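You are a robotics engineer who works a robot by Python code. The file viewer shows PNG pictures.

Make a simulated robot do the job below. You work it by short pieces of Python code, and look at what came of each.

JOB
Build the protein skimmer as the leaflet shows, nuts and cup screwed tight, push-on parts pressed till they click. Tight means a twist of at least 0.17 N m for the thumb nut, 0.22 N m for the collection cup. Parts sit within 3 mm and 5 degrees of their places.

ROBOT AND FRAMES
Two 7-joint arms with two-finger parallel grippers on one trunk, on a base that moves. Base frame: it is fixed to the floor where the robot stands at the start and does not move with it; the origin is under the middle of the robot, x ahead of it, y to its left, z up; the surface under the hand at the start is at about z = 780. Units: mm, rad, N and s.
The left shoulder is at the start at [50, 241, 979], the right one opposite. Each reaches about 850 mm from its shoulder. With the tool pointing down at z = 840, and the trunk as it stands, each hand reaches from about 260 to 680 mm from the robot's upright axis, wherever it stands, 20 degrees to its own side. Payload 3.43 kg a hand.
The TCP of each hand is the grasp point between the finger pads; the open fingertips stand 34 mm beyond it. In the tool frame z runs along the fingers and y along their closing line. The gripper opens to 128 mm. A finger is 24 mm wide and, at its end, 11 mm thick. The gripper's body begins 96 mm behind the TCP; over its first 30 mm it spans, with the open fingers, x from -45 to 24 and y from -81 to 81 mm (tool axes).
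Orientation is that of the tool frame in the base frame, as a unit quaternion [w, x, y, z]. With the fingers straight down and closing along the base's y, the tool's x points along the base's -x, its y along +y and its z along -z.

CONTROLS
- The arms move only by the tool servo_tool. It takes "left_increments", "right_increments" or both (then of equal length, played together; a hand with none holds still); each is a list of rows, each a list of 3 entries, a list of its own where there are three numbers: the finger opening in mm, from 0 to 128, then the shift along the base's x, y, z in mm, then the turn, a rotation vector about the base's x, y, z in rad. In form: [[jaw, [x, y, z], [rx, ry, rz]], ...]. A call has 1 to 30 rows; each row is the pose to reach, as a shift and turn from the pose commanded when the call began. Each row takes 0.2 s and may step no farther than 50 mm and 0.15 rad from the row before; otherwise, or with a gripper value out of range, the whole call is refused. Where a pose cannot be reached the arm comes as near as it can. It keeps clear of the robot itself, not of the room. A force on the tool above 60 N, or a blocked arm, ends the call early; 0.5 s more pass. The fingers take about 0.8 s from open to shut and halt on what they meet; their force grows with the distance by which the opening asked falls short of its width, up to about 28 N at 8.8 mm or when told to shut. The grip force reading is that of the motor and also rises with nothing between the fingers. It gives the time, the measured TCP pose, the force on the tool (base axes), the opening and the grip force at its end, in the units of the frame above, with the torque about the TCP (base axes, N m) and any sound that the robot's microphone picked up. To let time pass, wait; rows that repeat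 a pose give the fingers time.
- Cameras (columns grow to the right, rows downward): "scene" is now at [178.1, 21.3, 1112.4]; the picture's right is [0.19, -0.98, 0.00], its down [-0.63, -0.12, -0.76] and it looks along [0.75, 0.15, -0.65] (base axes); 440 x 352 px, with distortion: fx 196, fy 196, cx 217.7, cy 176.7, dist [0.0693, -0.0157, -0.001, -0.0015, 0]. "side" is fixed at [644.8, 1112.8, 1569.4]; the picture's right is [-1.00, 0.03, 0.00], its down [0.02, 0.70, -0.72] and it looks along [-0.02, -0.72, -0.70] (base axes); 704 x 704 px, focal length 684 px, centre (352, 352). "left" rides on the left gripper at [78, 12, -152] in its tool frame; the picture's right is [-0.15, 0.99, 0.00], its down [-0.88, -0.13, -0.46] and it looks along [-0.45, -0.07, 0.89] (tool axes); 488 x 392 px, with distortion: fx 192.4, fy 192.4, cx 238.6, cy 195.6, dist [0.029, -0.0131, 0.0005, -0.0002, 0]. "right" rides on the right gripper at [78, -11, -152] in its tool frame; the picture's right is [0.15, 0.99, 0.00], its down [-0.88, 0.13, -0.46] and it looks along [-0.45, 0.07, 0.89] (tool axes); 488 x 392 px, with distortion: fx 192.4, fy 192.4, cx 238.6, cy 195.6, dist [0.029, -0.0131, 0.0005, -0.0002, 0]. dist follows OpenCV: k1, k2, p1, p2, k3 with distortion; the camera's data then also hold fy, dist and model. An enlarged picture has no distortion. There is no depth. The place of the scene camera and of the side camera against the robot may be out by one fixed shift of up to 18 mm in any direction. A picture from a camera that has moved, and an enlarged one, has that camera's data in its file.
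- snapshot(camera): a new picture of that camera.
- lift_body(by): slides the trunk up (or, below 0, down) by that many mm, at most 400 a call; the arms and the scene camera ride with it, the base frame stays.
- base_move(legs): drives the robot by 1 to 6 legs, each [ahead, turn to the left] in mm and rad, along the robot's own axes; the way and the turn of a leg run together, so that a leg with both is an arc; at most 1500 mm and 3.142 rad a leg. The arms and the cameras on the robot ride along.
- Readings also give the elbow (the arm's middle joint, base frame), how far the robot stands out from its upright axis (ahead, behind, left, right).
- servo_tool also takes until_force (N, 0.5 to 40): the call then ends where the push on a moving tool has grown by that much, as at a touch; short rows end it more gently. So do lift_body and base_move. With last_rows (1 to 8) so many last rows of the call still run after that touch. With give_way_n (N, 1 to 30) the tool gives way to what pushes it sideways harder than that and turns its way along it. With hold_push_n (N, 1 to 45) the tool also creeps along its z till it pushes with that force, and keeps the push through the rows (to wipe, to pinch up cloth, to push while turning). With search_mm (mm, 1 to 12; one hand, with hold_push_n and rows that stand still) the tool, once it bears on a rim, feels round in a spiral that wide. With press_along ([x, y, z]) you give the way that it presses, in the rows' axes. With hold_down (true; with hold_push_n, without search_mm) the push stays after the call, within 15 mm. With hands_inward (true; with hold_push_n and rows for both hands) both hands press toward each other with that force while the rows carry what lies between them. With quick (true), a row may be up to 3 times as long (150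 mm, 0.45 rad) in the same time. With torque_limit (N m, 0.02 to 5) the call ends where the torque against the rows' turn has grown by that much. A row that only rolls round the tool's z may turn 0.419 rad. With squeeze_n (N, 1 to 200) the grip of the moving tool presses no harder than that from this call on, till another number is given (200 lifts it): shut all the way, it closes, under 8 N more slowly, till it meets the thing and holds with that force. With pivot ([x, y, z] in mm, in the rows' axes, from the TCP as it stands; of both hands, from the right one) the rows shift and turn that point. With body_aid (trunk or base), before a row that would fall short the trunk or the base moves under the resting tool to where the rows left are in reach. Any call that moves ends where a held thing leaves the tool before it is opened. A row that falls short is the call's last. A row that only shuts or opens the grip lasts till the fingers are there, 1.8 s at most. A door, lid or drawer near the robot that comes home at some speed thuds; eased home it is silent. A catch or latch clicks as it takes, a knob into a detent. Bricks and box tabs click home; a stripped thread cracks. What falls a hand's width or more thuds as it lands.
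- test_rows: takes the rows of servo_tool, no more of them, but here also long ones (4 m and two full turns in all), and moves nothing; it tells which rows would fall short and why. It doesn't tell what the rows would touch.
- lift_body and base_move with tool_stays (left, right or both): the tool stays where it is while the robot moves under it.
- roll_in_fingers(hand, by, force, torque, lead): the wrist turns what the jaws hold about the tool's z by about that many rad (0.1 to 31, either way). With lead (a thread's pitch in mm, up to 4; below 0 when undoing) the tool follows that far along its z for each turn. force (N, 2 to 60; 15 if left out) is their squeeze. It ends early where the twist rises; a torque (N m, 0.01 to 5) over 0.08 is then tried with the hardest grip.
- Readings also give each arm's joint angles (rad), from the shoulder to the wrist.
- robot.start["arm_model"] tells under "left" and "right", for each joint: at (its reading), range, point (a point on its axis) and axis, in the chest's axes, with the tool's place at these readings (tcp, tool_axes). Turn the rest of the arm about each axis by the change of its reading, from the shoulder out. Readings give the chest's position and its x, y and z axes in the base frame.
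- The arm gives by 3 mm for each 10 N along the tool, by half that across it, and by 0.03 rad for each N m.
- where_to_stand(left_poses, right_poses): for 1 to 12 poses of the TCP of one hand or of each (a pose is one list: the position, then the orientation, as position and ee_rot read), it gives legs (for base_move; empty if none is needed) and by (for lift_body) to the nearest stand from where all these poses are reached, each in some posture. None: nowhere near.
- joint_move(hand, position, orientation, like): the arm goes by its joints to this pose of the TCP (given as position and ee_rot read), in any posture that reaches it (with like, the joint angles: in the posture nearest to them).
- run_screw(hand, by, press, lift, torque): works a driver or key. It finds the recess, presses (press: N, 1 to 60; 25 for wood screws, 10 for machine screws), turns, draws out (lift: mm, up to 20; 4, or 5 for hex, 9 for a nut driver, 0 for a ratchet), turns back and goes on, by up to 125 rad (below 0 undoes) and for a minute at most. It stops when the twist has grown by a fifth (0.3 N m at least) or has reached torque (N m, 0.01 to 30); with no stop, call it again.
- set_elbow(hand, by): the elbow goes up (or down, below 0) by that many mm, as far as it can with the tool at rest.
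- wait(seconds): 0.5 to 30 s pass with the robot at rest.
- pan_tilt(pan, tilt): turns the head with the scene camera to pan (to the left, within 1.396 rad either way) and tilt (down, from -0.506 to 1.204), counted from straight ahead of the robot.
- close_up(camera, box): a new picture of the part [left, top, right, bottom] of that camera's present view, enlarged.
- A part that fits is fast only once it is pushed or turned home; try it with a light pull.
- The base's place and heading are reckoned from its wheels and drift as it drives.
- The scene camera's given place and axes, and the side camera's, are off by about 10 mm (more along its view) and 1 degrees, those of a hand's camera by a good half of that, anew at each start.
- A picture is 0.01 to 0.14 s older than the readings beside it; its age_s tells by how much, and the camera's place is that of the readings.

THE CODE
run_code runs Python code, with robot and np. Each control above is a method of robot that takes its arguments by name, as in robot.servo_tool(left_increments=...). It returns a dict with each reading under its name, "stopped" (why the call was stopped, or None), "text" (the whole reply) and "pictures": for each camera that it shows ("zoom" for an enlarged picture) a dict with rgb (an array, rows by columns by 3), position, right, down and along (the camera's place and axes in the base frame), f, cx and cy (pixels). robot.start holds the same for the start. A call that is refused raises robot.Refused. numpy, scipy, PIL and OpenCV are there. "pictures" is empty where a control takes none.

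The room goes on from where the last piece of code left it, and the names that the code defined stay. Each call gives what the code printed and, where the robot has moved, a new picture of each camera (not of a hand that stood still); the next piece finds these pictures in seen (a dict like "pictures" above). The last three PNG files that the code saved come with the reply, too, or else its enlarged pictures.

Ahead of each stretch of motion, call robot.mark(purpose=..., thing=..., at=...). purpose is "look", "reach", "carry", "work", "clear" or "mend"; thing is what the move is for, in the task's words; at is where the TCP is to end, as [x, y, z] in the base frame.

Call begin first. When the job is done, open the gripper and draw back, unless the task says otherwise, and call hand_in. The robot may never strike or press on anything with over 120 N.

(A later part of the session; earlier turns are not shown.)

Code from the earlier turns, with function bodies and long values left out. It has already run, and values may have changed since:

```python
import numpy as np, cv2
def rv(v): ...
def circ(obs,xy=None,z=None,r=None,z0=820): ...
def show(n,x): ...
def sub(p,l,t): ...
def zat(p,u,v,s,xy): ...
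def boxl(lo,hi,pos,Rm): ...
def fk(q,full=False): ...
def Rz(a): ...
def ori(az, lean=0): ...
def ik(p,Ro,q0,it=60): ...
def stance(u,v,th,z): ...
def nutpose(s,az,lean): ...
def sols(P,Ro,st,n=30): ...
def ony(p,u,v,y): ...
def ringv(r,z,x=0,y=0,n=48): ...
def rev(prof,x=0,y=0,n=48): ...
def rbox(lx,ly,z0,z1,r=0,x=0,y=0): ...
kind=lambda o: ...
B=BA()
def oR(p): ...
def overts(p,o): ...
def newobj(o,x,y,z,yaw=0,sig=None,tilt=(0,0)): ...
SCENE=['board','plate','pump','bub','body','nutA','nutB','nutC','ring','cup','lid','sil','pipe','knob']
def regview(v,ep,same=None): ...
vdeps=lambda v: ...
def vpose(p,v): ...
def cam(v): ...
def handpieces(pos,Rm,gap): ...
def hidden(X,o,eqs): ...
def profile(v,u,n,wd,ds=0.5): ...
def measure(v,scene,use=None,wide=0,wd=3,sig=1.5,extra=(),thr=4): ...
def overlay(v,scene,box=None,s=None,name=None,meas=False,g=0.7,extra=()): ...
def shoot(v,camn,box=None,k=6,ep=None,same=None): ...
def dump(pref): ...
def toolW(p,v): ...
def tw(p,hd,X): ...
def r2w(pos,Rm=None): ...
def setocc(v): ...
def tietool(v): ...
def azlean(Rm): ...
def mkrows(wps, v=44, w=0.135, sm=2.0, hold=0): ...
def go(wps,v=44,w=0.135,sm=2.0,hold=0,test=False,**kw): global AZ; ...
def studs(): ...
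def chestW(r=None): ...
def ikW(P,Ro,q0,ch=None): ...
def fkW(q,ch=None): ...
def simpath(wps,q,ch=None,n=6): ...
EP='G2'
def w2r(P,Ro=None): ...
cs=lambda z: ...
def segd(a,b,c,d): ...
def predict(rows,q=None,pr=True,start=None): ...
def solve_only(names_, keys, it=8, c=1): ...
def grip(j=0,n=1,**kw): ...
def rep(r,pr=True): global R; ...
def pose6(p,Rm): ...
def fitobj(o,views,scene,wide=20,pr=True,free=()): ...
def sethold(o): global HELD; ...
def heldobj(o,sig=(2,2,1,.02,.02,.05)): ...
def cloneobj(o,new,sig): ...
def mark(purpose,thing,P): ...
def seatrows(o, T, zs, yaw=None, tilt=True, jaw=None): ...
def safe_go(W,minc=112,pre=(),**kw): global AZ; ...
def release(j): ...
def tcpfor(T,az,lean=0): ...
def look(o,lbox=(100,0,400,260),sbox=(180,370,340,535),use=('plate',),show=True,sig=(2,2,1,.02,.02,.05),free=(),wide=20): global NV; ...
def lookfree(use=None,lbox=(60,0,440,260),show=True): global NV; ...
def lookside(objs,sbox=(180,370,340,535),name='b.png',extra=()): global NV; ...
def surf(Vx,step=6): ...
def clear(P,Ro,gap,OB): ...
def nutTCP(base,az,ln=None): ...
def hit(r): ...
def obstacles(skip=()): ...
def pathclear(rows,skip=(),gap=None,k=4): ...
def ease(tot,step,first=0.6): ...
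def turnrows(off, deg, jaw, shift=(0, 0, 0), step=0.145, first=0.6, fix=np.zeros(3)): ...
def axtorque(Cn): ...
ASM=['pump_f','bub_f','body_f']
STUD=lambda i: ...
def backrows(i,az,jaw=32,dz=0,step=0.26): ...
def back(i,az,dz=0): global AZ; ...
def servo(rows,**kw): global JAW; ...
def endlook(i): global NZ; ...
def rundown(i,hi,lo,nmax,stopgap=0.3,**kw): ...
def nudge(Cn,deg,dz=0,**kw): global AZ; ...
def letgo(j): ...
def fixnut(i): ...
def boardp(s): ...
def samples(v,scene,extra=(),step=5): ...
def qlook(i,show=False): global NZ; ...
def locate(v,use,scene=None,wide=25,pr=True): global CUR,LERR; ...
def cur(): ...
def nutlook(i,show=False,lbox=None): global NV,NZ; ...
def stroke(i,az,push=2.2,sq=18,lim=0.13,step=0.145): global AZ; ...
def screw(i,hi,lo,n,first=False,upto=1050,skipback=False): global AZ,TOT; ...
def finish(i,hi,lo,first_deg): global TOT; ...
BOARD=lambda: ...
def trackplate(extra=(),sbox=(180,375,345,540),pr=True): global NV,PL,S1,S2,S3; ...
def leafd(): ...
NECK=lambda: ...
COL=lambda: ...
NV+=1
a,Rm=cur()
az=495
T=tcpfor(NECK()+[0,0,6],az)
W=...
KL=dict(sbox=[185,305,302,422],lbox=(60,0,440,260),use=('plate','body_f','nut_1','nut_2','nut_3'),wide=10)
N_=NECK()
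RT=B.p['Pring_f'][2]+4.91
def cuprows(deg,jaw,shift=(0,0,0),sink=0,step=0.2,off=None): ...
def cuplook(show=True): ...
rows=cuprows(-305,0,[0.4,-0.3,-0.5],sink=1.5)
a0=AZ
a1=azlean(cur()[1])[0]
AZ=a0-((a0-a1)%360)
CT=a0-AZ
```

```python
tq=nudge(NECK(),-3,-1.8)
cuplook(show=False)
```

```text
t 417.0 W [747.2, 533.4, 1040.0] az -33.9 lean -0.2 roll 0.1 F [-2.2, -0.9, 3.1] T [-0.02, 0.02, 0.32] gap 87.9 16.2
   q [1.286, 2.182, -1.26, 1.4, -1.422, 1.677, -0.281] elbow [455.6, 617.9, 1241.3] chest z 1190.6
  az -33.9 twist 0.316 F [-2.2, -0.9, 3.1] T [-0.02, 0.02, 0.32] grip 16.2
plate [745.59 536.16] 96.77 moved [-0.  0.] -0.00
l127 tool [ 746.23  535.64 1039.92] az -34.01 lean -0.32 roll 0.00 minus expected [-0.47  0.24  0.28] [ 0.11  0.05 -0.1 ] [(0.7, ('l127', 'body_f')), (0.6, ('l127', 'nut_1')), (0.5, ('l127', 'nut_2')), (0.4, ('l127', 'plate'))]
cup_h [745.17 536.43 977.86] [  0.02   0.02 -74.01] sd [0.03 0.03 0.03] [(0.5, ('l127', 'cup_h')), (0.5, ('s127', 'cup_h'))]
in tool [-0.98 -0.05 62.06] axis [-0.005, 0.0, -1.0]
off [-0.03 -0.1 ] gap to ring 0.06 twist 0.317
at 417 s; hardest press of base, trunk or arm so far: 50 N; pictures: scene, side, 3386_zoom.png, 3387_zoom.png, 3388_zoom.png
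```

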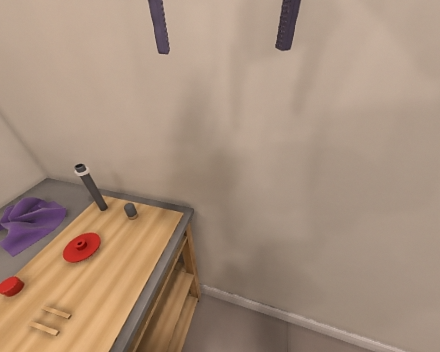

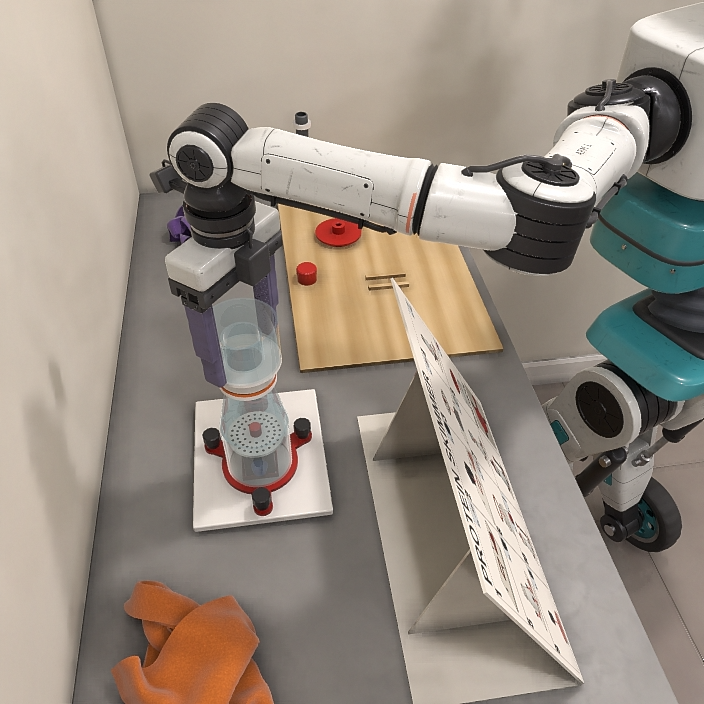

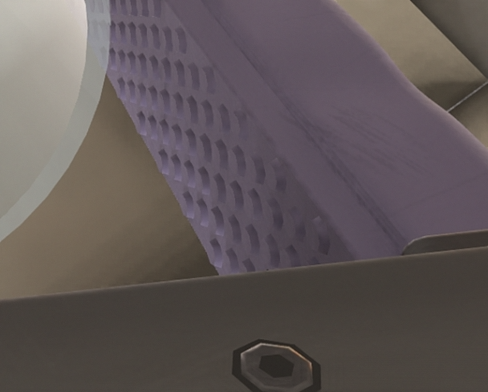

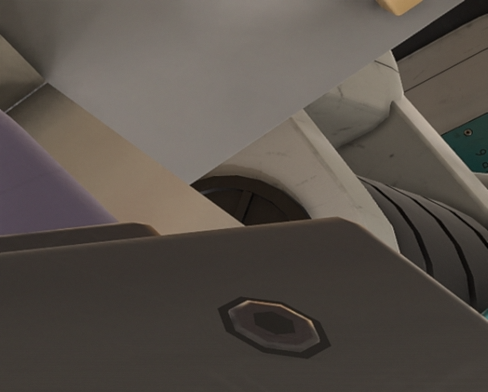

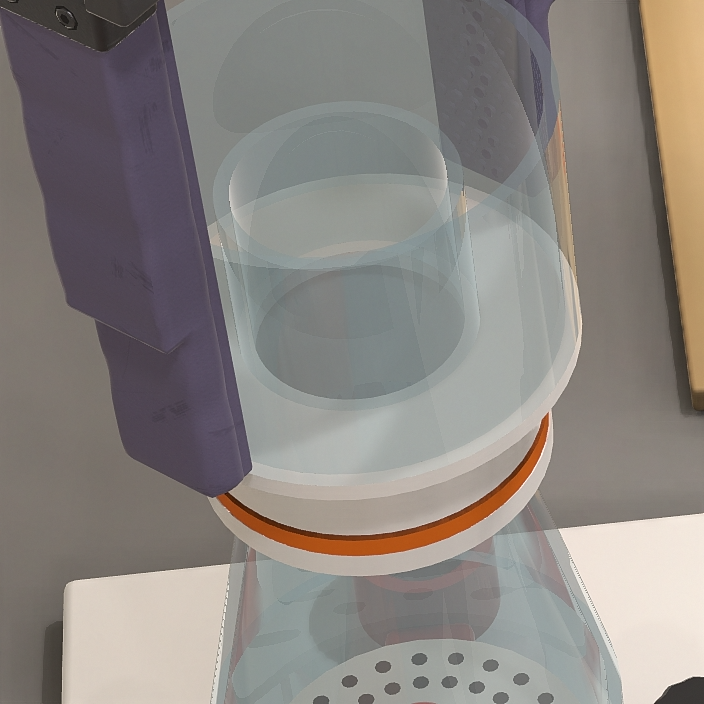

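```python
mark('clear','collection cup',cur()[0]+[0,0,75]); letgo(104)
cloneobj('cup_h','cup_f',[1,1,.05,1e-3,1e-3,1e-4]); SCENE.append('cup_f'); ASM.append('cup_f')
a,Rm=cur(); Pl=B.p['Plid']; print(Pl,AZ)
zg=Pl[2]+11.37+1+34
W=[(a+[0,0,66],None,None,None,0.6),(a+[-12,-50,80],330,0,None),([690,330,1085],335,0,70),([635,30,930],340,0,42),([Pl[0],Pl[1],885],340,0,42,0.8),([Pl[0],Pl[1],zg+24],340,0,42,0.5)]
rows=mkrows(W,hold=1)[0]; assert pathclear(rows,k=6)>5
predict(rows)
mark('reach','lid',[Pl[0],Pl[1],zg])
safe_go(W,hold=1)
l=lookfree(use=BOARD()); a,Rm=cur(); print('lid in tool',Rm.T@(Pl[:3]-a))
```

```text
t 417.8 W [746.4, 535.4, 1038.6] az -34.4 lean -0.3 roll 0.2 F [0.3, -0.9, 0.3] T [0.0, -0.02, -0.03] gap 103.6 0.1
   q [1.288, 2.185, -1.267, 1.403, -1.422, 1.674, -0.288] elbow [454.5, 616.5, 1240.2] chest z 1189.2
[626.69 -22.7  788.7    0.    -0.     0.  ] 324.6532379541205
gaps [(('f', 'cup_f'), (6.4, 0)), (('f', 'lid'), (9.1, 20)), (('f', 'body_f'), (27.7, 0)), (('f', 'board'), (36.9, 20))]
2 [ 747.  532. 1087.] [ 1.22  2.17 -1.09  1.35 -1.42  1.8  -0.29] 0.1 [ 464.  601. 1254.] 224
5 [ 722.  438. 1107.] [ 1.17  2.12 -0.94  1.59 -1.35  1.84  0.13] 0.0 [ 478.  591. 1259.] 226
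8 [ 689.  318. 1078.] [ 1.11  1.94 -0.86  1.82 -1.34  1.79  0.59] 0.0 [ 521.  557. 1245.] 202
11 [ 668.  205. 1021.] [ 1.03  1.61 -0.83  1.86 -1.49  1.76  0.93] 0.3 [ 579.  486. 1200.] 154
14 [647.  92. 963.] [ 1.05  1.22 -0.89  1.73 -1.72  1.78  1.13] 0.0 [ 607.  384. 1139.] 116
17 [630.  -5. 901.] [ 1.07  0.89 -0.99  1.46 -1.9   1.72  1.17] 0.2 [ 596.  291. 1101.] 159
20 [627. -25. 859.] [ 1.04  0.81 -1.02  1.36 -1.95  1.63  1.15] 0.0 [ 587.  272. 1084.] 170
21 [627. -25. 859.] [ 1.04  0.81 -1.02  1.36 -1.95  1.63  1.15] 0.0 [ 587.  272. 1084.] 170
predicted q [ 1.04  0.81 -1.02  1.36 -1.95  1.63  1.15] elbow(robot frame) [ 590.  284. 1084.] nearest to leaflet (116, 14, array([ 607.,  384., 1139.]))
22 rows; leaflet distance 116 ik 0.3 pred q [ 1.04  0.81 -1.02  1.36 -1.95  1.63  1.15] every row is in reach
t 422.4 W [625.5, -26.9, 861.1] az -20.2 lean 0.1 roll -0.1 F [-1.1, 0.5, -0.9] T [0.0, 0.03, 0.01] gap 41.6 0.0
   q [0.99, 0.784, -0.927, 1.361, -2.009, 1.679, 1.131] elbow [585.6, 282.1, 1072.8] chest z 1189.9
l128 tool [624.37 -25.24 860.28] az -20.25 lean -0.01 roll -0.15 minus expected [-1.53  0.03 -0.46] [ 0.05  0.09 -0.  ] [(1.2, ('l128', 'sil')), (1.0, ('l128', 'knob')), (1.0, ('l128', 'lid')), (0.4, ('l128', 'board'))]
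lid in tool [ 1.3  -3.   71.59]
at 422 s; hardest press of base, trunk or arm so far: 50 N; pictures: scene, left, side, a.png
```

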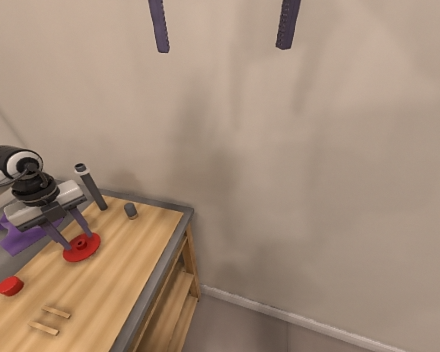

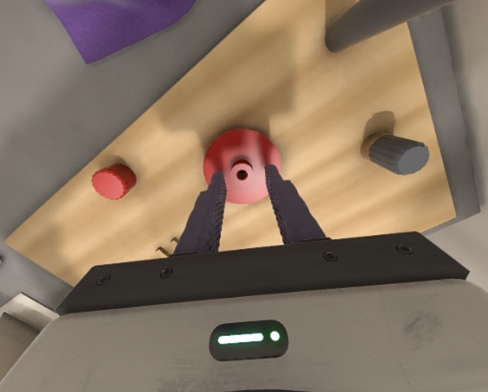

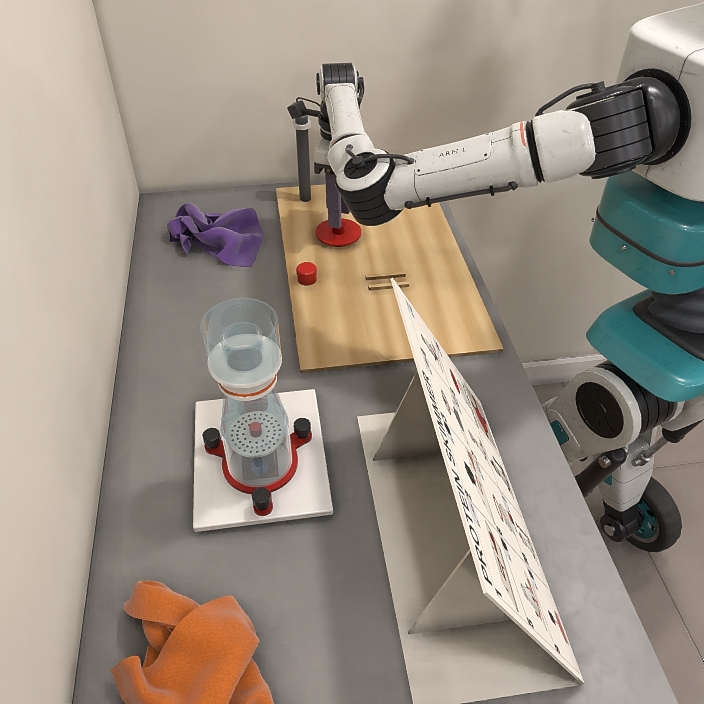

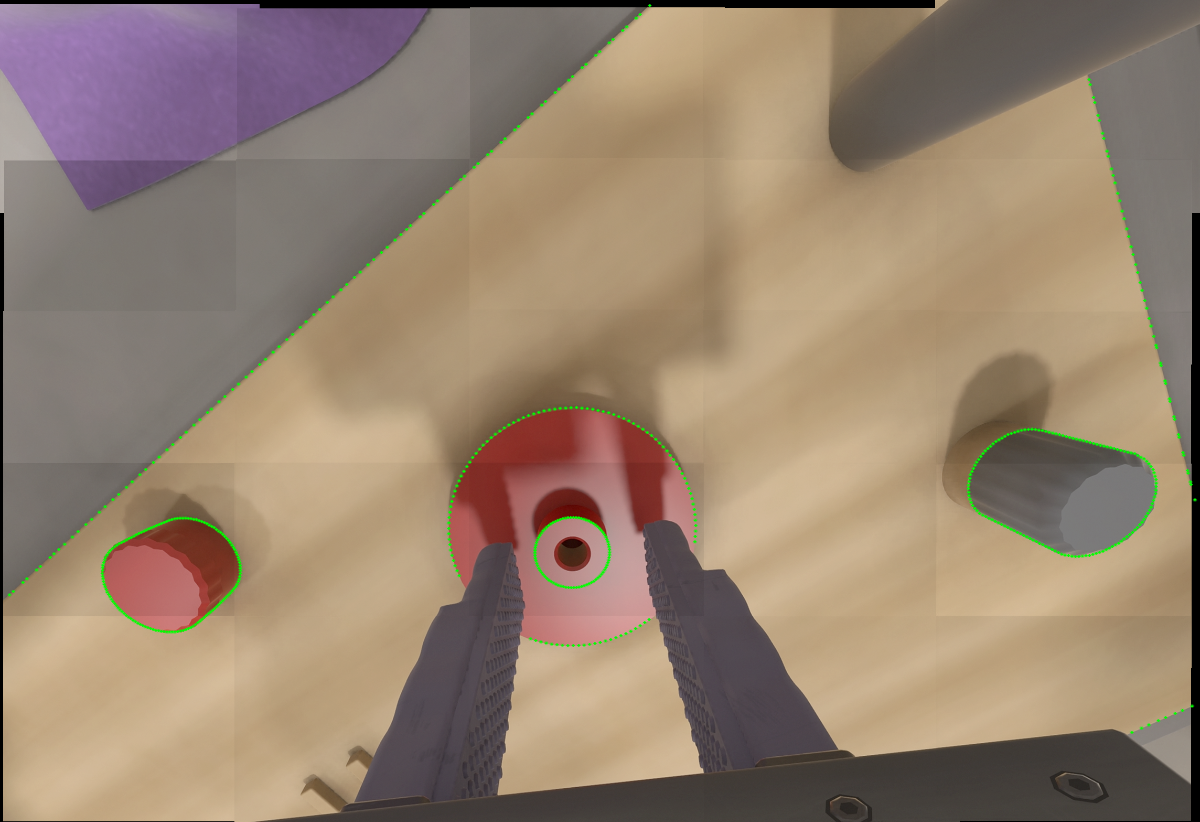

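```python
LLID=l
go([([Pl[0]-0.3,Pl[1]-0.4,zg+14],340,0,None),([Pl[0]-0.3,Pl[1]-0.4,zg],340,0,37)],v=12,hold=1,until_force=6)
l=lookfree(use=BOARD(),show=False); a,Rm=cur(); h=Rm.T@(Pl[:3]-a); print('lid in tool',h)
assert abs(h[0])<2.5 and abs(h[1])<2.5 and h[2]<49
grip(0,2,squeeze_n=24)
SCENE.remove('lid'); cloneobj('lid','lid_h',[3,3,.1,.002,.002,1e-4])
NV+=1; l='l%d'%NV; shoot(l,'left',(60,0,440,260)); locate(l,BOARD(),SCENE+['lid_h'])
fitobj('lid_h',[l],SCENE,wide=6); sethold('lid_h'); overlay(l,SCENE+['lid_h'],box='lid_h',name='a.png')
s=trackplate(sbox=(180,290,345,540)); overlay(s,SCENE,name='b.png')
```

```text
t 424.3 W [628.0, -24.7, 836.2] az -20.2 lean 0.0 roll 0.0 F [0.4, -1.6, -0.5] T [0.01, 0.01, -0.02] gap 35.9 0.0
   q [0.953, 0.778, -0.939, 1.33, -2.025, 1.623, 1.112] elbow [581.1, 283.4, 1066.2] chest z 1189.9
l129 tool [627.   -23.53 835.52] az -20.25 lean -0.00 roll 0.00 minus expected [-1.4  -0.6  -0.05] [-0.  0.  0.] [(1.3, ('l129', 'sil')), (1.1, ('l129', 'knob')), (0.8, ('l129', 'lid')), (0.3, ('l129', 'board'))]
lid in tool [-0.58 -0.67 46.82]
t 425.5 W [629.5, -24.3, 837.6] az -20.2 lean 0.0 roll 0.0 F [-0.1, -0.9, 0.4] T [-0.04, -0.03, -0.02] gap 25.2 21.7
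   q [0.955, 0.78, -0.937, 1.33, -2.023, 1.625, 1.11] elbow [580.4, 281.4, 1064.7] chest z 1189.9
   >> left_mean force: [0.01, 0.06, -0.03]
l130 tool [627.72 -23.22 836.66] az -20.25 lean -0.02 roll -0.06 minus expected [-1.92 -0.56 -0.42] [ 0.06 -0.    0.  ] [(1.3, ('l130', 'sil')), (1.1, ('l130', 'knob')), (0.3, ('l130', 'board'))]
lid_h [626.95 -22.94 788.79] [0.01 0.11 0.  ] sd [0.04 0.04 0.08] [(1.0, ('l130', 'lid_h'))]
in tool [-0.81  0.04 47.87] axis [0.002, -0.002, -1.0]
plate [745.56 536.18] 96.79 moved [-0.03  0.02] 0.02
at 426 s; hardest press of base, trunk or arm so far: 50 N; pictures: scene, left, side, a.png, b.png
```

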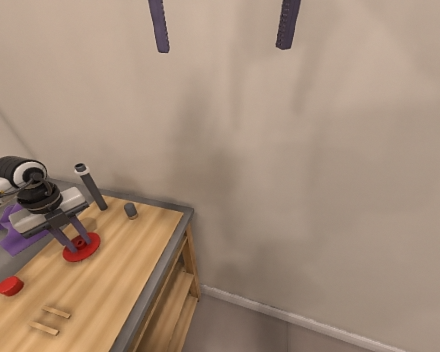

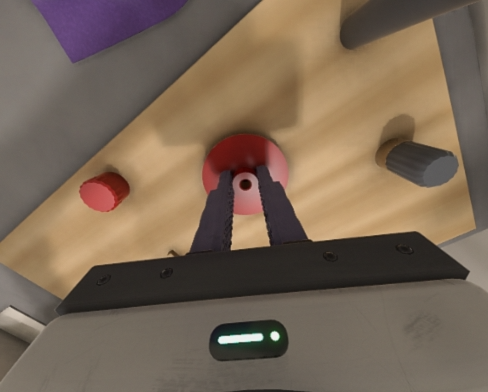

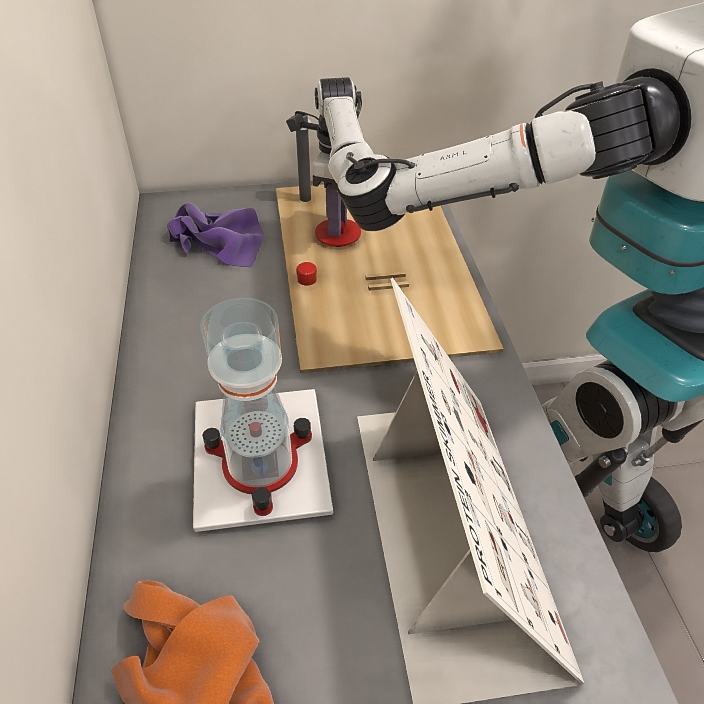

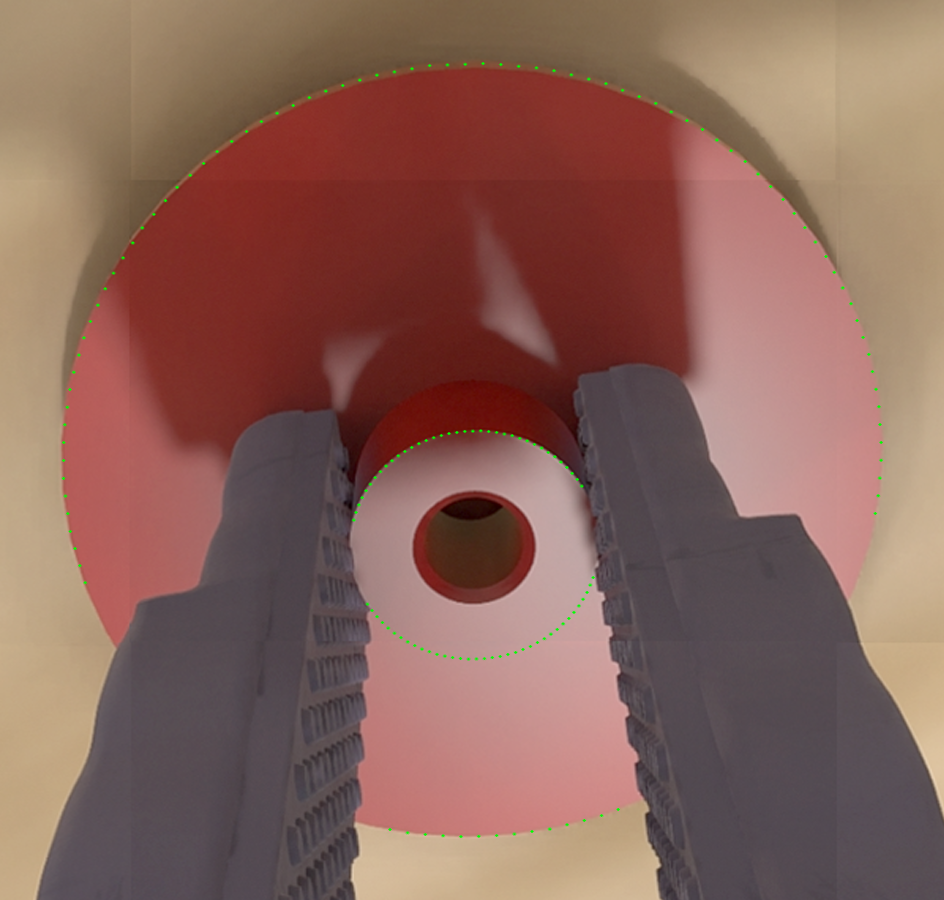

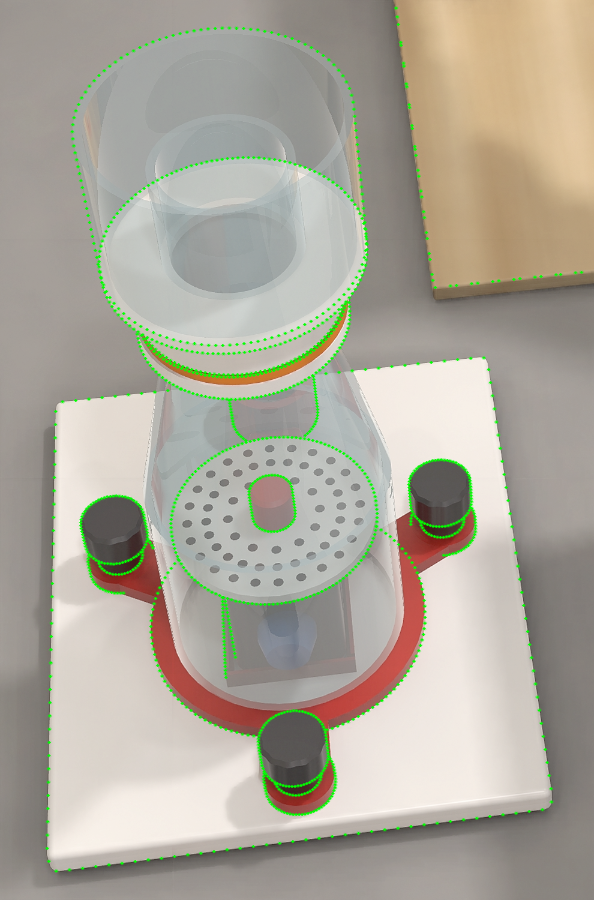

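```python
CUPT=lambda:B.p['Pcup_f'][:3]+[0,0,B.p['Scup'][5]]
a,Rm=cur(); az=350; T=tcpfor(CUPT()+[0,0,6],az)
W=[(a+[0,0,20],None,None,None,0.4),(a+[0,45,190],340,0,None),([660,200,1115],342,0,None),([715,420,1140],347,0,None),(T+[-6,-18,22],az,0,None,0.8),(T+[0,0,10],az,0,None,0.4),(T,az,0,None,0.2)]
mark('carry','lid',tcpfor(CUPT()-[0,0,6.9],az))
safe_go(W,hold=1,minc=125)
KL2=dict(sbox=[180,265,297,382],lbox=(60,0,440,260),use=('plate','body_f','nut_1','nut_2','nut_3','cup_f'),wide=10)
vs=look('lid_h',sig=(1.5,1.5,.5,.01,.01,1e-4),**KL2); print(B.p['Plid_h'][:3]-CUPT())
```

```text
24 rows; leaflet distance 155 ik 55.9 pred q [ 1.18  2.16 -0.99  1.3  -1.42  1.86  0.11] left hand would fall short: row 12, 13, 14, 15, 16, 17, 18, 19, 20, 21, 22, 23, 24 (row 12: joint 1, 6 at its end (1 is at the shoulder); short by 20.0 mm and 0.0 rad; another posture of the arm reaches the last pose; with body_aid the robot looks for a place from which the rows are in reach)
Traceback (most recent call last):
  File "code120", line 5, in <module>
    safe_go(W,hold=1,minc=125)
    ~~~~~~~^^^^^^^^^^^^^^^^^^^
  File "code45", line 13, in safe_go
    assert worst>=minc and 'every row is in reach' in t
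           ^^^^^^^^^^^^^^^^^^^^^^^^^^^^^^^^^^^^^^^^^^^^
AssertionError
at 426 s; hardest press of base, trunk or arm so far: 50 N; pictures: scene, side
```

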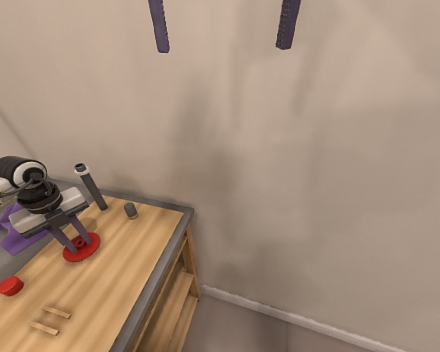

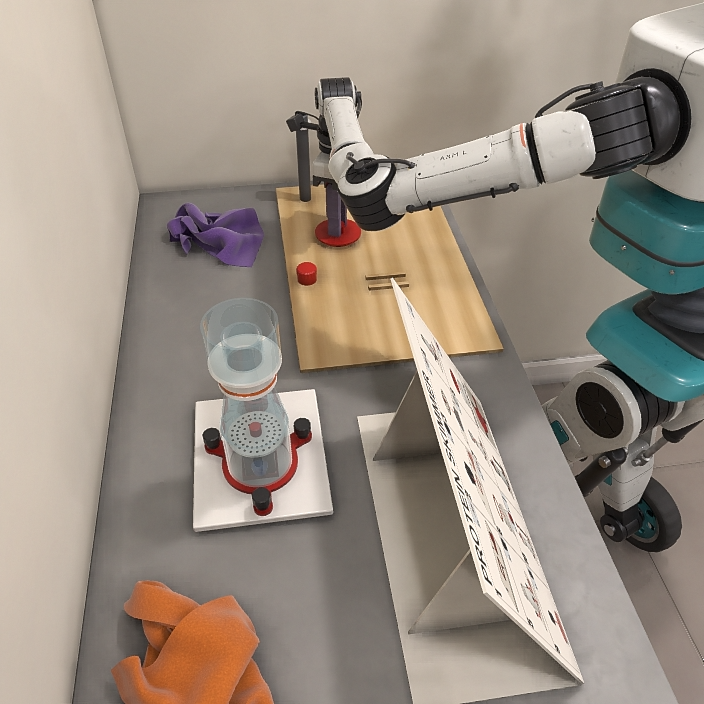

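```python
print([ (j['range']) for j in robot.start['arm_model']['left']['joints']] if 'joints' in robot.start['arm_model']['left'] else robot.start['arm_model']['left'])
for mid in ([(a+[0,45,150],340,0,None),([660,200,1060],342,0,None),([715,410,1130],347,0,None)],[(a+[5,45,140],340,0,None),([680,210,1040],342,0,None),([730,410,1125],347,0,None)],[(a+[5,45,120],340,0,None),([690,220,1010],342,0,None),([740,410,1122],347,0,None)]):
    W=[(a+[0,0,20],None,None,None,0.4)]+mid+[(T+[-4,-18,18],az,0,None,0.8),(T+[0,0,10],az,0,None,0.4),(T,az,0,None,0.2)]
    rows=mkrows(W,hold=1)[0]; print(len(rows)); q=predict(rows); print(robot.test_rows(left_increments=rows)['text'])
```

```text
{'at': [-0.18727, 2.35515, 0.67928, 1.87256, -0.721, 1.6427, -2.45166], 'range': [[-1.15192, 2.96706], [-0.40143, 2.56563], [-2.56563, 2.56563], [0.03491, 2.51327], [-2.86234, 2.86234], [-2.00713, 2.00713], [-3.00197, 3.00197]], 'point': [[50.0, 176.8, 0.0], [50.0, 241.2, 0.0], [62.2, 307.0, 64.5], [107.7, 451.7, 221.0], [189.2, 401.7, 242.9], [346.2, 272.3, 257.7], [346.3, 272.3, 202.7]], 'axis': [[0.0, -1.0, 0.0], [0.9825, 0.0, -0.1863], [-0.1316, -0.7078, -0.694], [0.5147, 0.5496, -0.6581], [-0.7698, 0.6341, -0.0725], [0.6358, 0.7719, 0.0004], [-0.0008, 0.0001, 1.0]], 'slides': [False, False, False, False, False, False, False], 'tcp': [346.4, 272.3, 21.7], 'tool_axes': [[-1.0, -0.001, -0.0008], [-0.001, 1.0, -0.0001], [0.0008, -0.0001, -1.0]]}
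23
2 [630. -14. 890.] [ 1.01  0.84 -0.9   1.43 -1.97  1.74  1.15] 0.2 [ 589.  281. 1085.] 162
5 [634.  44. 995.] [ 1.1   1.01 -0.79  1.63 -1.81  1.95  1.2 ] 0.2 [ 606.  323. 1124.] 145
8 [ 655.  159. 1045.] [ 1.02  1.4  -0.66  1.82 -1.57  1.95  1.12] 0.0 [ 600.  433. 1170.] 127
11 [ 682.  277. 1087.] [ 1.01  1.83 -0.7   1.82 -1.35  1.84  0.86] 0.3 [ 545.  531. 1239.] 192
14 [ 713.  394. 1125.] [ 1.08  2.06 -0.8   1.63 -1.32  1.88  0.53] 0.0 [ 493.  576. 1266.] 227
17 [ 738.  495. 1132.] [ 1.12  2.15 -0.9   1.39 -1.37  1.89  0.23] 0.2 [ 470.  591. 1271.] 239
20 [ 748.  535. 1117.] [ 1.15  2.17 -0.98  1.29 -1.4   1.85  0.11] 0.0 [ 466.  595. 1267.] 237
22 [ 748.  535. 1115.] [ 1.15  2.17 -0.99  1.3  -1.4   1.85  0.11] 0.0 [ 466.  596. 1266.] 236
predicted q [ 1.15  2.17 -0.99  1.3  -1.4   1.85  0.11] elbow(robot frame) [ 463.  605. 1265.] nearest to leaflet (120, 7, array([ 607.,  395., 1150.]))
every row is in reach
23
2 [631. -13. 889.] [ 1.01  0.84 -0.9   1.43 -1.97  1.73  1.14] 0.1 [ 589.  282. 1084.] 162
5 [642.  50. 987.] [ 1.08  1.04 -0.79  1.63 -1.81  1.92  1.17] 0.2 [ 606.  331. 1123.] 139
8 [ 671.  166. 1027.] [ 0.97  1.43 -0.68  1.78 -1.59  1.88  1.06] 0.0 [ 597.  443. 1172.] 128
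11 [ 700.  281. 1072.] [ 0.96  1.83 -0.73  1.77 -1.37  1.78  0.8 ] 0.3 [ 545.  530. 1241.] 195
14 [ 728.  394. 1119.] [ 1.03  2.05 -0.8   1.58 -1.32  1.84  0.49] 0.3 [ 499.  570. 1269.] 229
17 [ 742.  496. 1131.] [ 1.08  2.16 -0.9   1.38 -1.35  1.86  0.22] 0.2 [ 471.  589. 1276.] 243
20 [ 748.  535. 1117.] [ 1.12  2.18 -0.99  1.29 -1.38  1.83  0.1 ] 0.0 [ 465.  595. 1272.] 242
22 [ 748.  535. 1115.] [ 1.12  2.18 -0.99  1.3  -1.38  1.83  0.1 ] 0.0 [ 464.  595. 1271.] 241
predicted q [ 1.12  2.18 -0.99  1.3  -1.38  1.83  0.1 ] elbow(robot frame) [ 462.  604. 1271.] nearest to leaflet (117, 7, array([ 605.,  406., 1151.]))
every row is in reach
22
2 [631.  -9. 892.] [ 1.01  0.85 -0.9   1.44 -1.96  1.74  1.14] 0.2 [ 590.  286. 1086.] 159
5 [651.  76. 973.] [ 1.01  1.13 -0.77  1.68 -1.78  1.87  1.15] 0.0 [ 606.  361. 1125.] 119
8 [ 686.  198. 1007.] [ 0.87  1.58 -0.71  1.79 -1.53  1.73  0.97] 0.0 [ 583.  477. 1195.] 149
11 [ 716.  311. 1066.] [ 0.92  1.92 -0.78  1.72 -1.33  1.7   0.69] 0.0 [ 530.  543. 1259.] 213
14 [ 741.  421. 1122.] [ 0.97  2.09 -0.81  1.49 -1.3   1.81  0.39] 0.3 [ 492.  571. 1281.] 240
17 [ 745.  518. 1130.] [ 1.04  2.19 -0.93  1.32 -1.32  1.83  0.14] 0.1 [ 464.  590. 1285.] 253
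20 [ 748.  535. 1115.] [ 1.07  2.2  -1.    1.3  -1.33  1.79  0.1 ] 0.0 [ 462.  594. 1280.] 250
21 [ 748.  535. 1115.] [ 1.07  2.2  -1.    1.3  -1.33  1.79  0.1 ] 0.0 [ 462.  594. 1280.] 250
predicted q [ 1.07  2.2  -1.    1.3  -1.33  1.79  0.1 ] elbow(robot frame) [ 459.  603. 1280.] nearest to leaflet (111, 6, array([ 604.,  402., 1142.]))
every row is in reach
at 426 s; hardest press of base, trunk or arm so far: 50 N; pictures: scene, side
```

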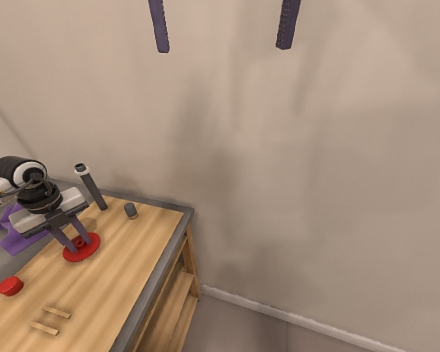

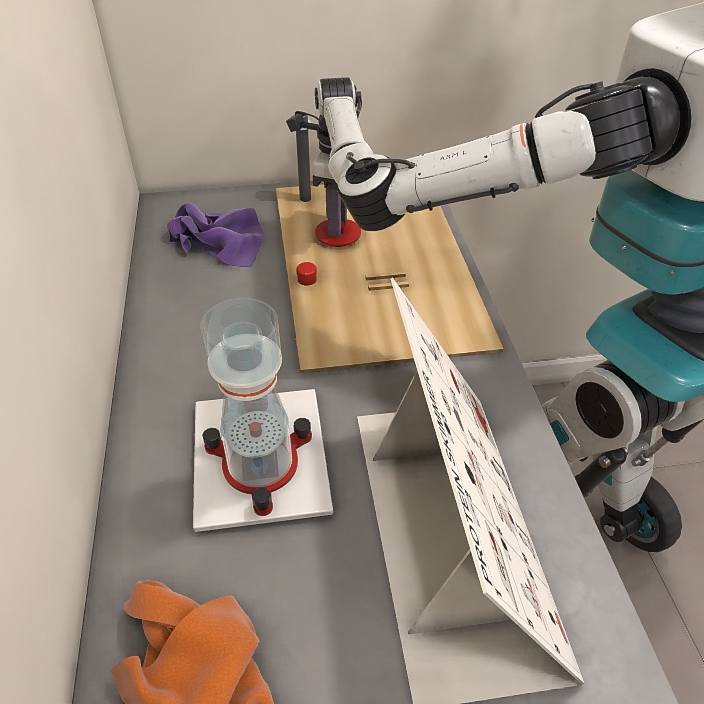

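```python
W=[(a+[0,0,20],None,None,None,0.4),(a+[0,45,150],340,0,None),([660,200,1060],342,0,None),([715,410,1132],347,0,None),(T+[-4,-18,18],az,0,None,0.8),(T+[0,0,10],az,0,None,0.4),(T,az,0,None,0.2)]
safe_go(W,hold=1,minc=118)
KL2=dict(sbox=[180,265,297,382],lbox=(60,0,440,260),use=('plate','body_f','nut_1','nut_2','nut_3','cup_f'),wide=10)
vs=look('lid_h',sig=(1.5,1.5,.5,.01,.01,1e-4),**KL2); print(B.p['Plid_h'][:3]-CUPT())
```

```text
23 rows; leaflet distance 120 ik 0.3 pred q [ 1.16  2.17 -0.99  1.3  -1.41  1.85  0.11] every row is in reach
t 430.3 W [745.0, 537.5, 1113.3] az -9.7 lean -0.0 roll -0.1 F [-0.7, 0.2, -1.2] T [0.04, -0.02, 0.0] gap 25.2 22.2
   q [0.969, 2.244, -1.025, 1.306, -1.236, 1.712, 0.079] elbow [451.9, 596.9, 1301.5] chest z 1188.9
l132 tool [ 745.62  537.9  1113.96] az -9.80 lean 0.06 roll -0.23 minus expected [ 0.23 -0.98  1.64] [ 0.11 -0.09 -0.06] [(0.9, ('l132', 'cup_f')), (0.7, ('l132', 'nut_3')), (0.7, ('l132', 'nut_1')), (0.5, ('l132', 'body_f'))]
lid_h [ 745.09  538.22 1066.21] [ 0.15 -0.02 10.45] sd [0.03 0.03 0.04] [(0.6, ('l132', 'lid_h')), (0.4, ('s132', 'lid_h'))]
in tool [-0.62 -0.03 47.75] axis [0.001, -0.001, -1.0]
[-0.04  1.77  5.94]
at 430 s; hardest press of base, trunk or arm so far: 50 N; pictures: scene, left, side, a.png, b.png
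```

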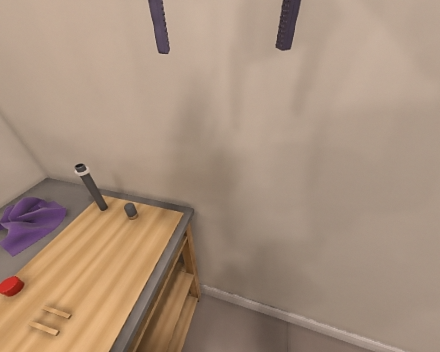

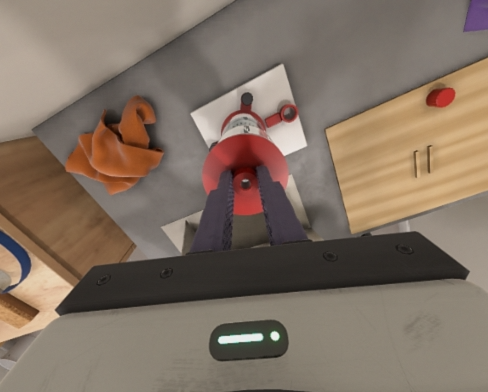

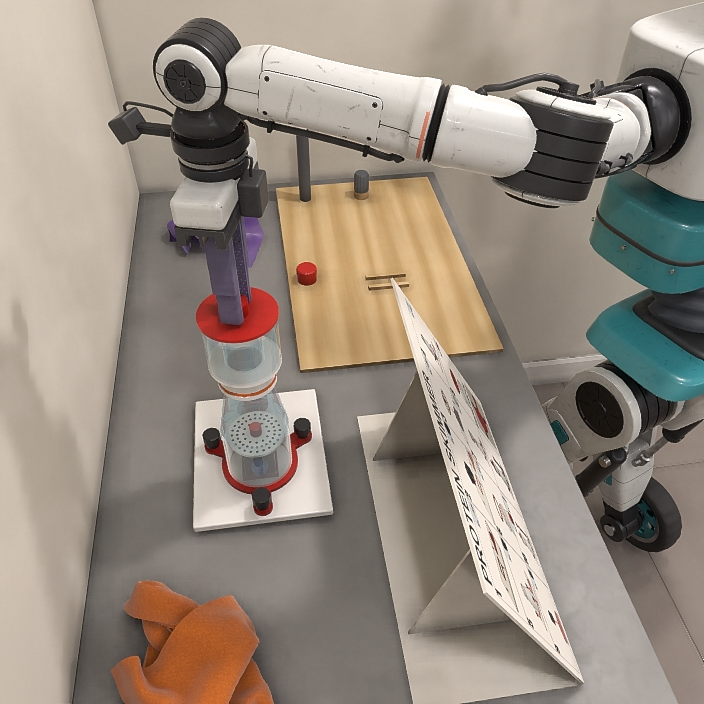

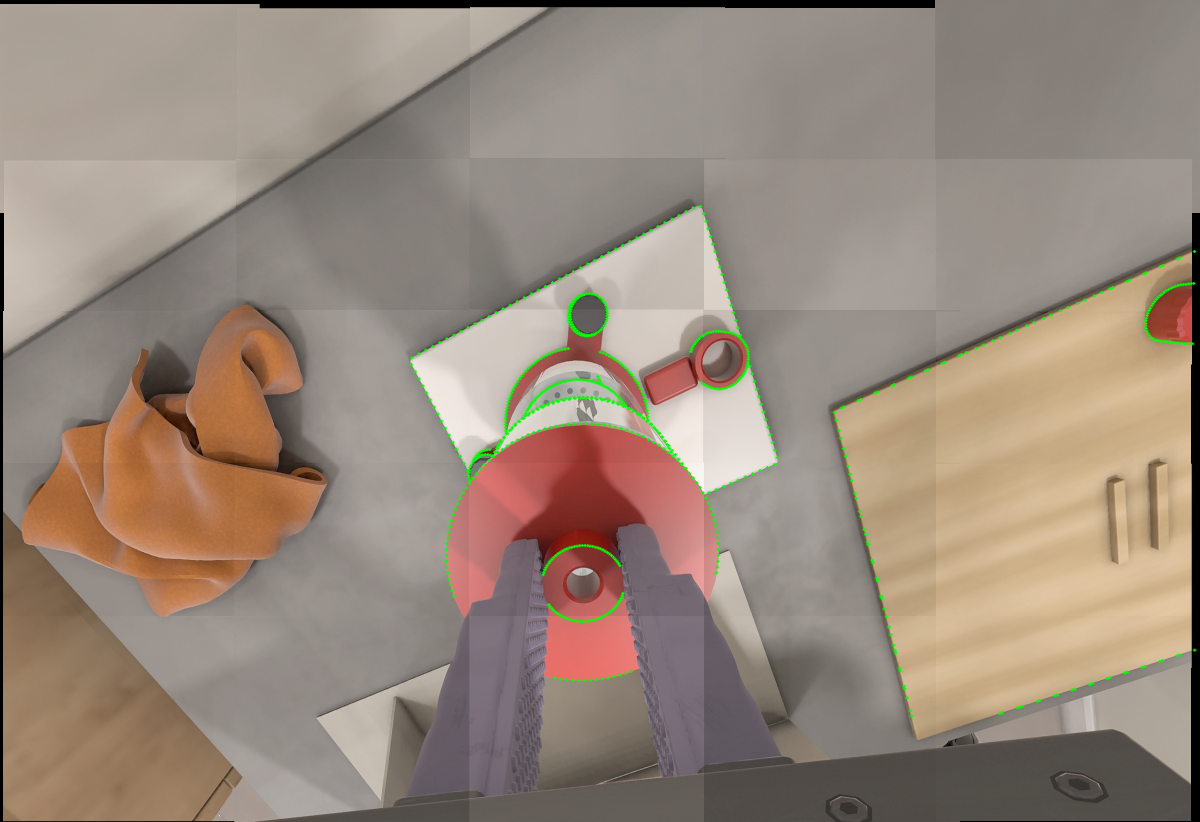

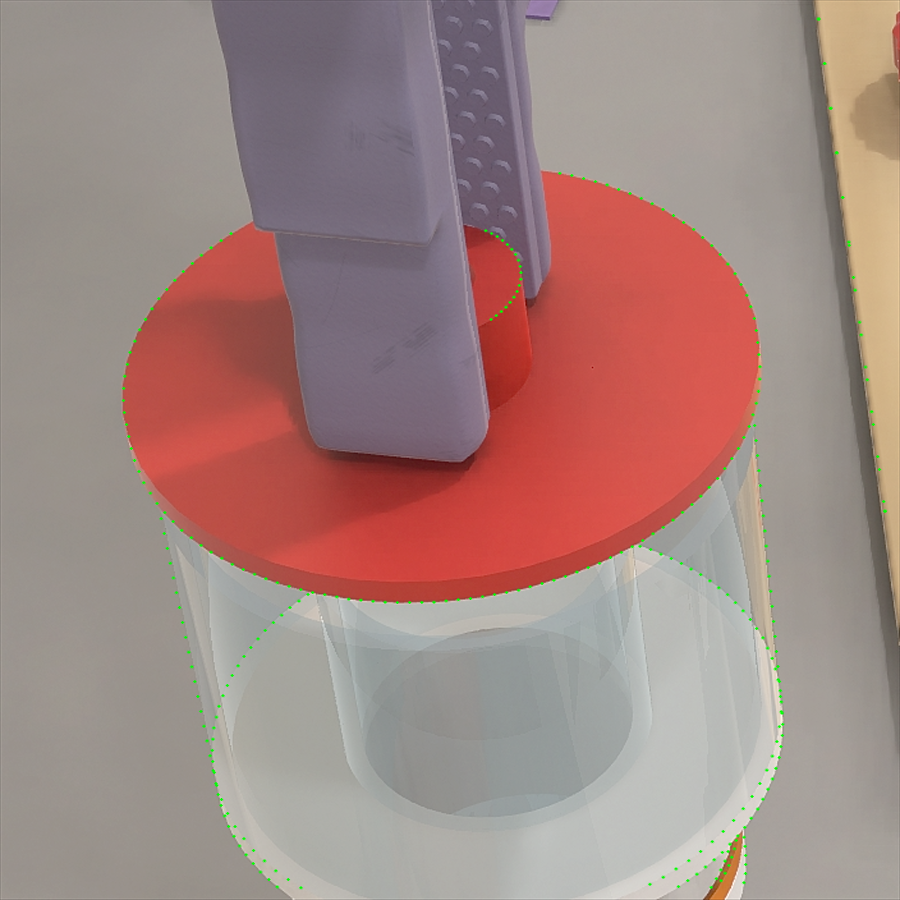

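```python
C_=CUPT()
servo(seatrows('lid_h',C_[:2]+[0,0.3],[C_[2]+d for d in (3.5,1.5,0,-1.5,-3,-4.5,-6,-7.5,-9,-9)],tilt=False),until_force=10)
vs=look('lid_h',sig=(1.5,1.5,1,.01,.01,1e-4),**KL2); print(B.p['Plid_h'][:3]-CUPT()+[0,0,6.89])
```

```text
t 432.5 W [746.5, 534.8, 1100.6] az -9.7 lean 0.1 roll -0.2 F [0.4, 1.3, 4.2] T [-0.01, 0.05, 0.0] gap 25.2 21.7
   q [0.988, 2.241, -1.065, 1.326, -1.239, 1.679, 0.087] elbow [450.0, 600.5, 1294.4] chest z 1189.0
l133 tool [ 746.08  536.59 1100.93] az -9.79 lean 0.11 roll -0.18 minus expected [-0.52 -0.37  1.35] [-0.05 -0.01 -0.05] [(1.0, ('l133', 'cup_f')), (0.8, ('l133', 'nut_3')), (0.7, ('l133', 'nut_1')), (0.5, ('l133', 'body_f'))]
lid_h [ 745.58  536.86 1053.14] [ 0.09 -0.04 10.46] sd [0.03 0.03 0.04] [(0.6, ('l133', 'lid_h')), (0.4, ('s133', 'lid_h'))]
in tool [-0.63 -0.03 47.78] axis [0.002, -0.002, -1.0]
[ 0.44  0.42 -0.24]
at 433 s; hardest press of base, trunk or arm so far: 50 N; pictures: scene, left, side, a.png, b.png
```

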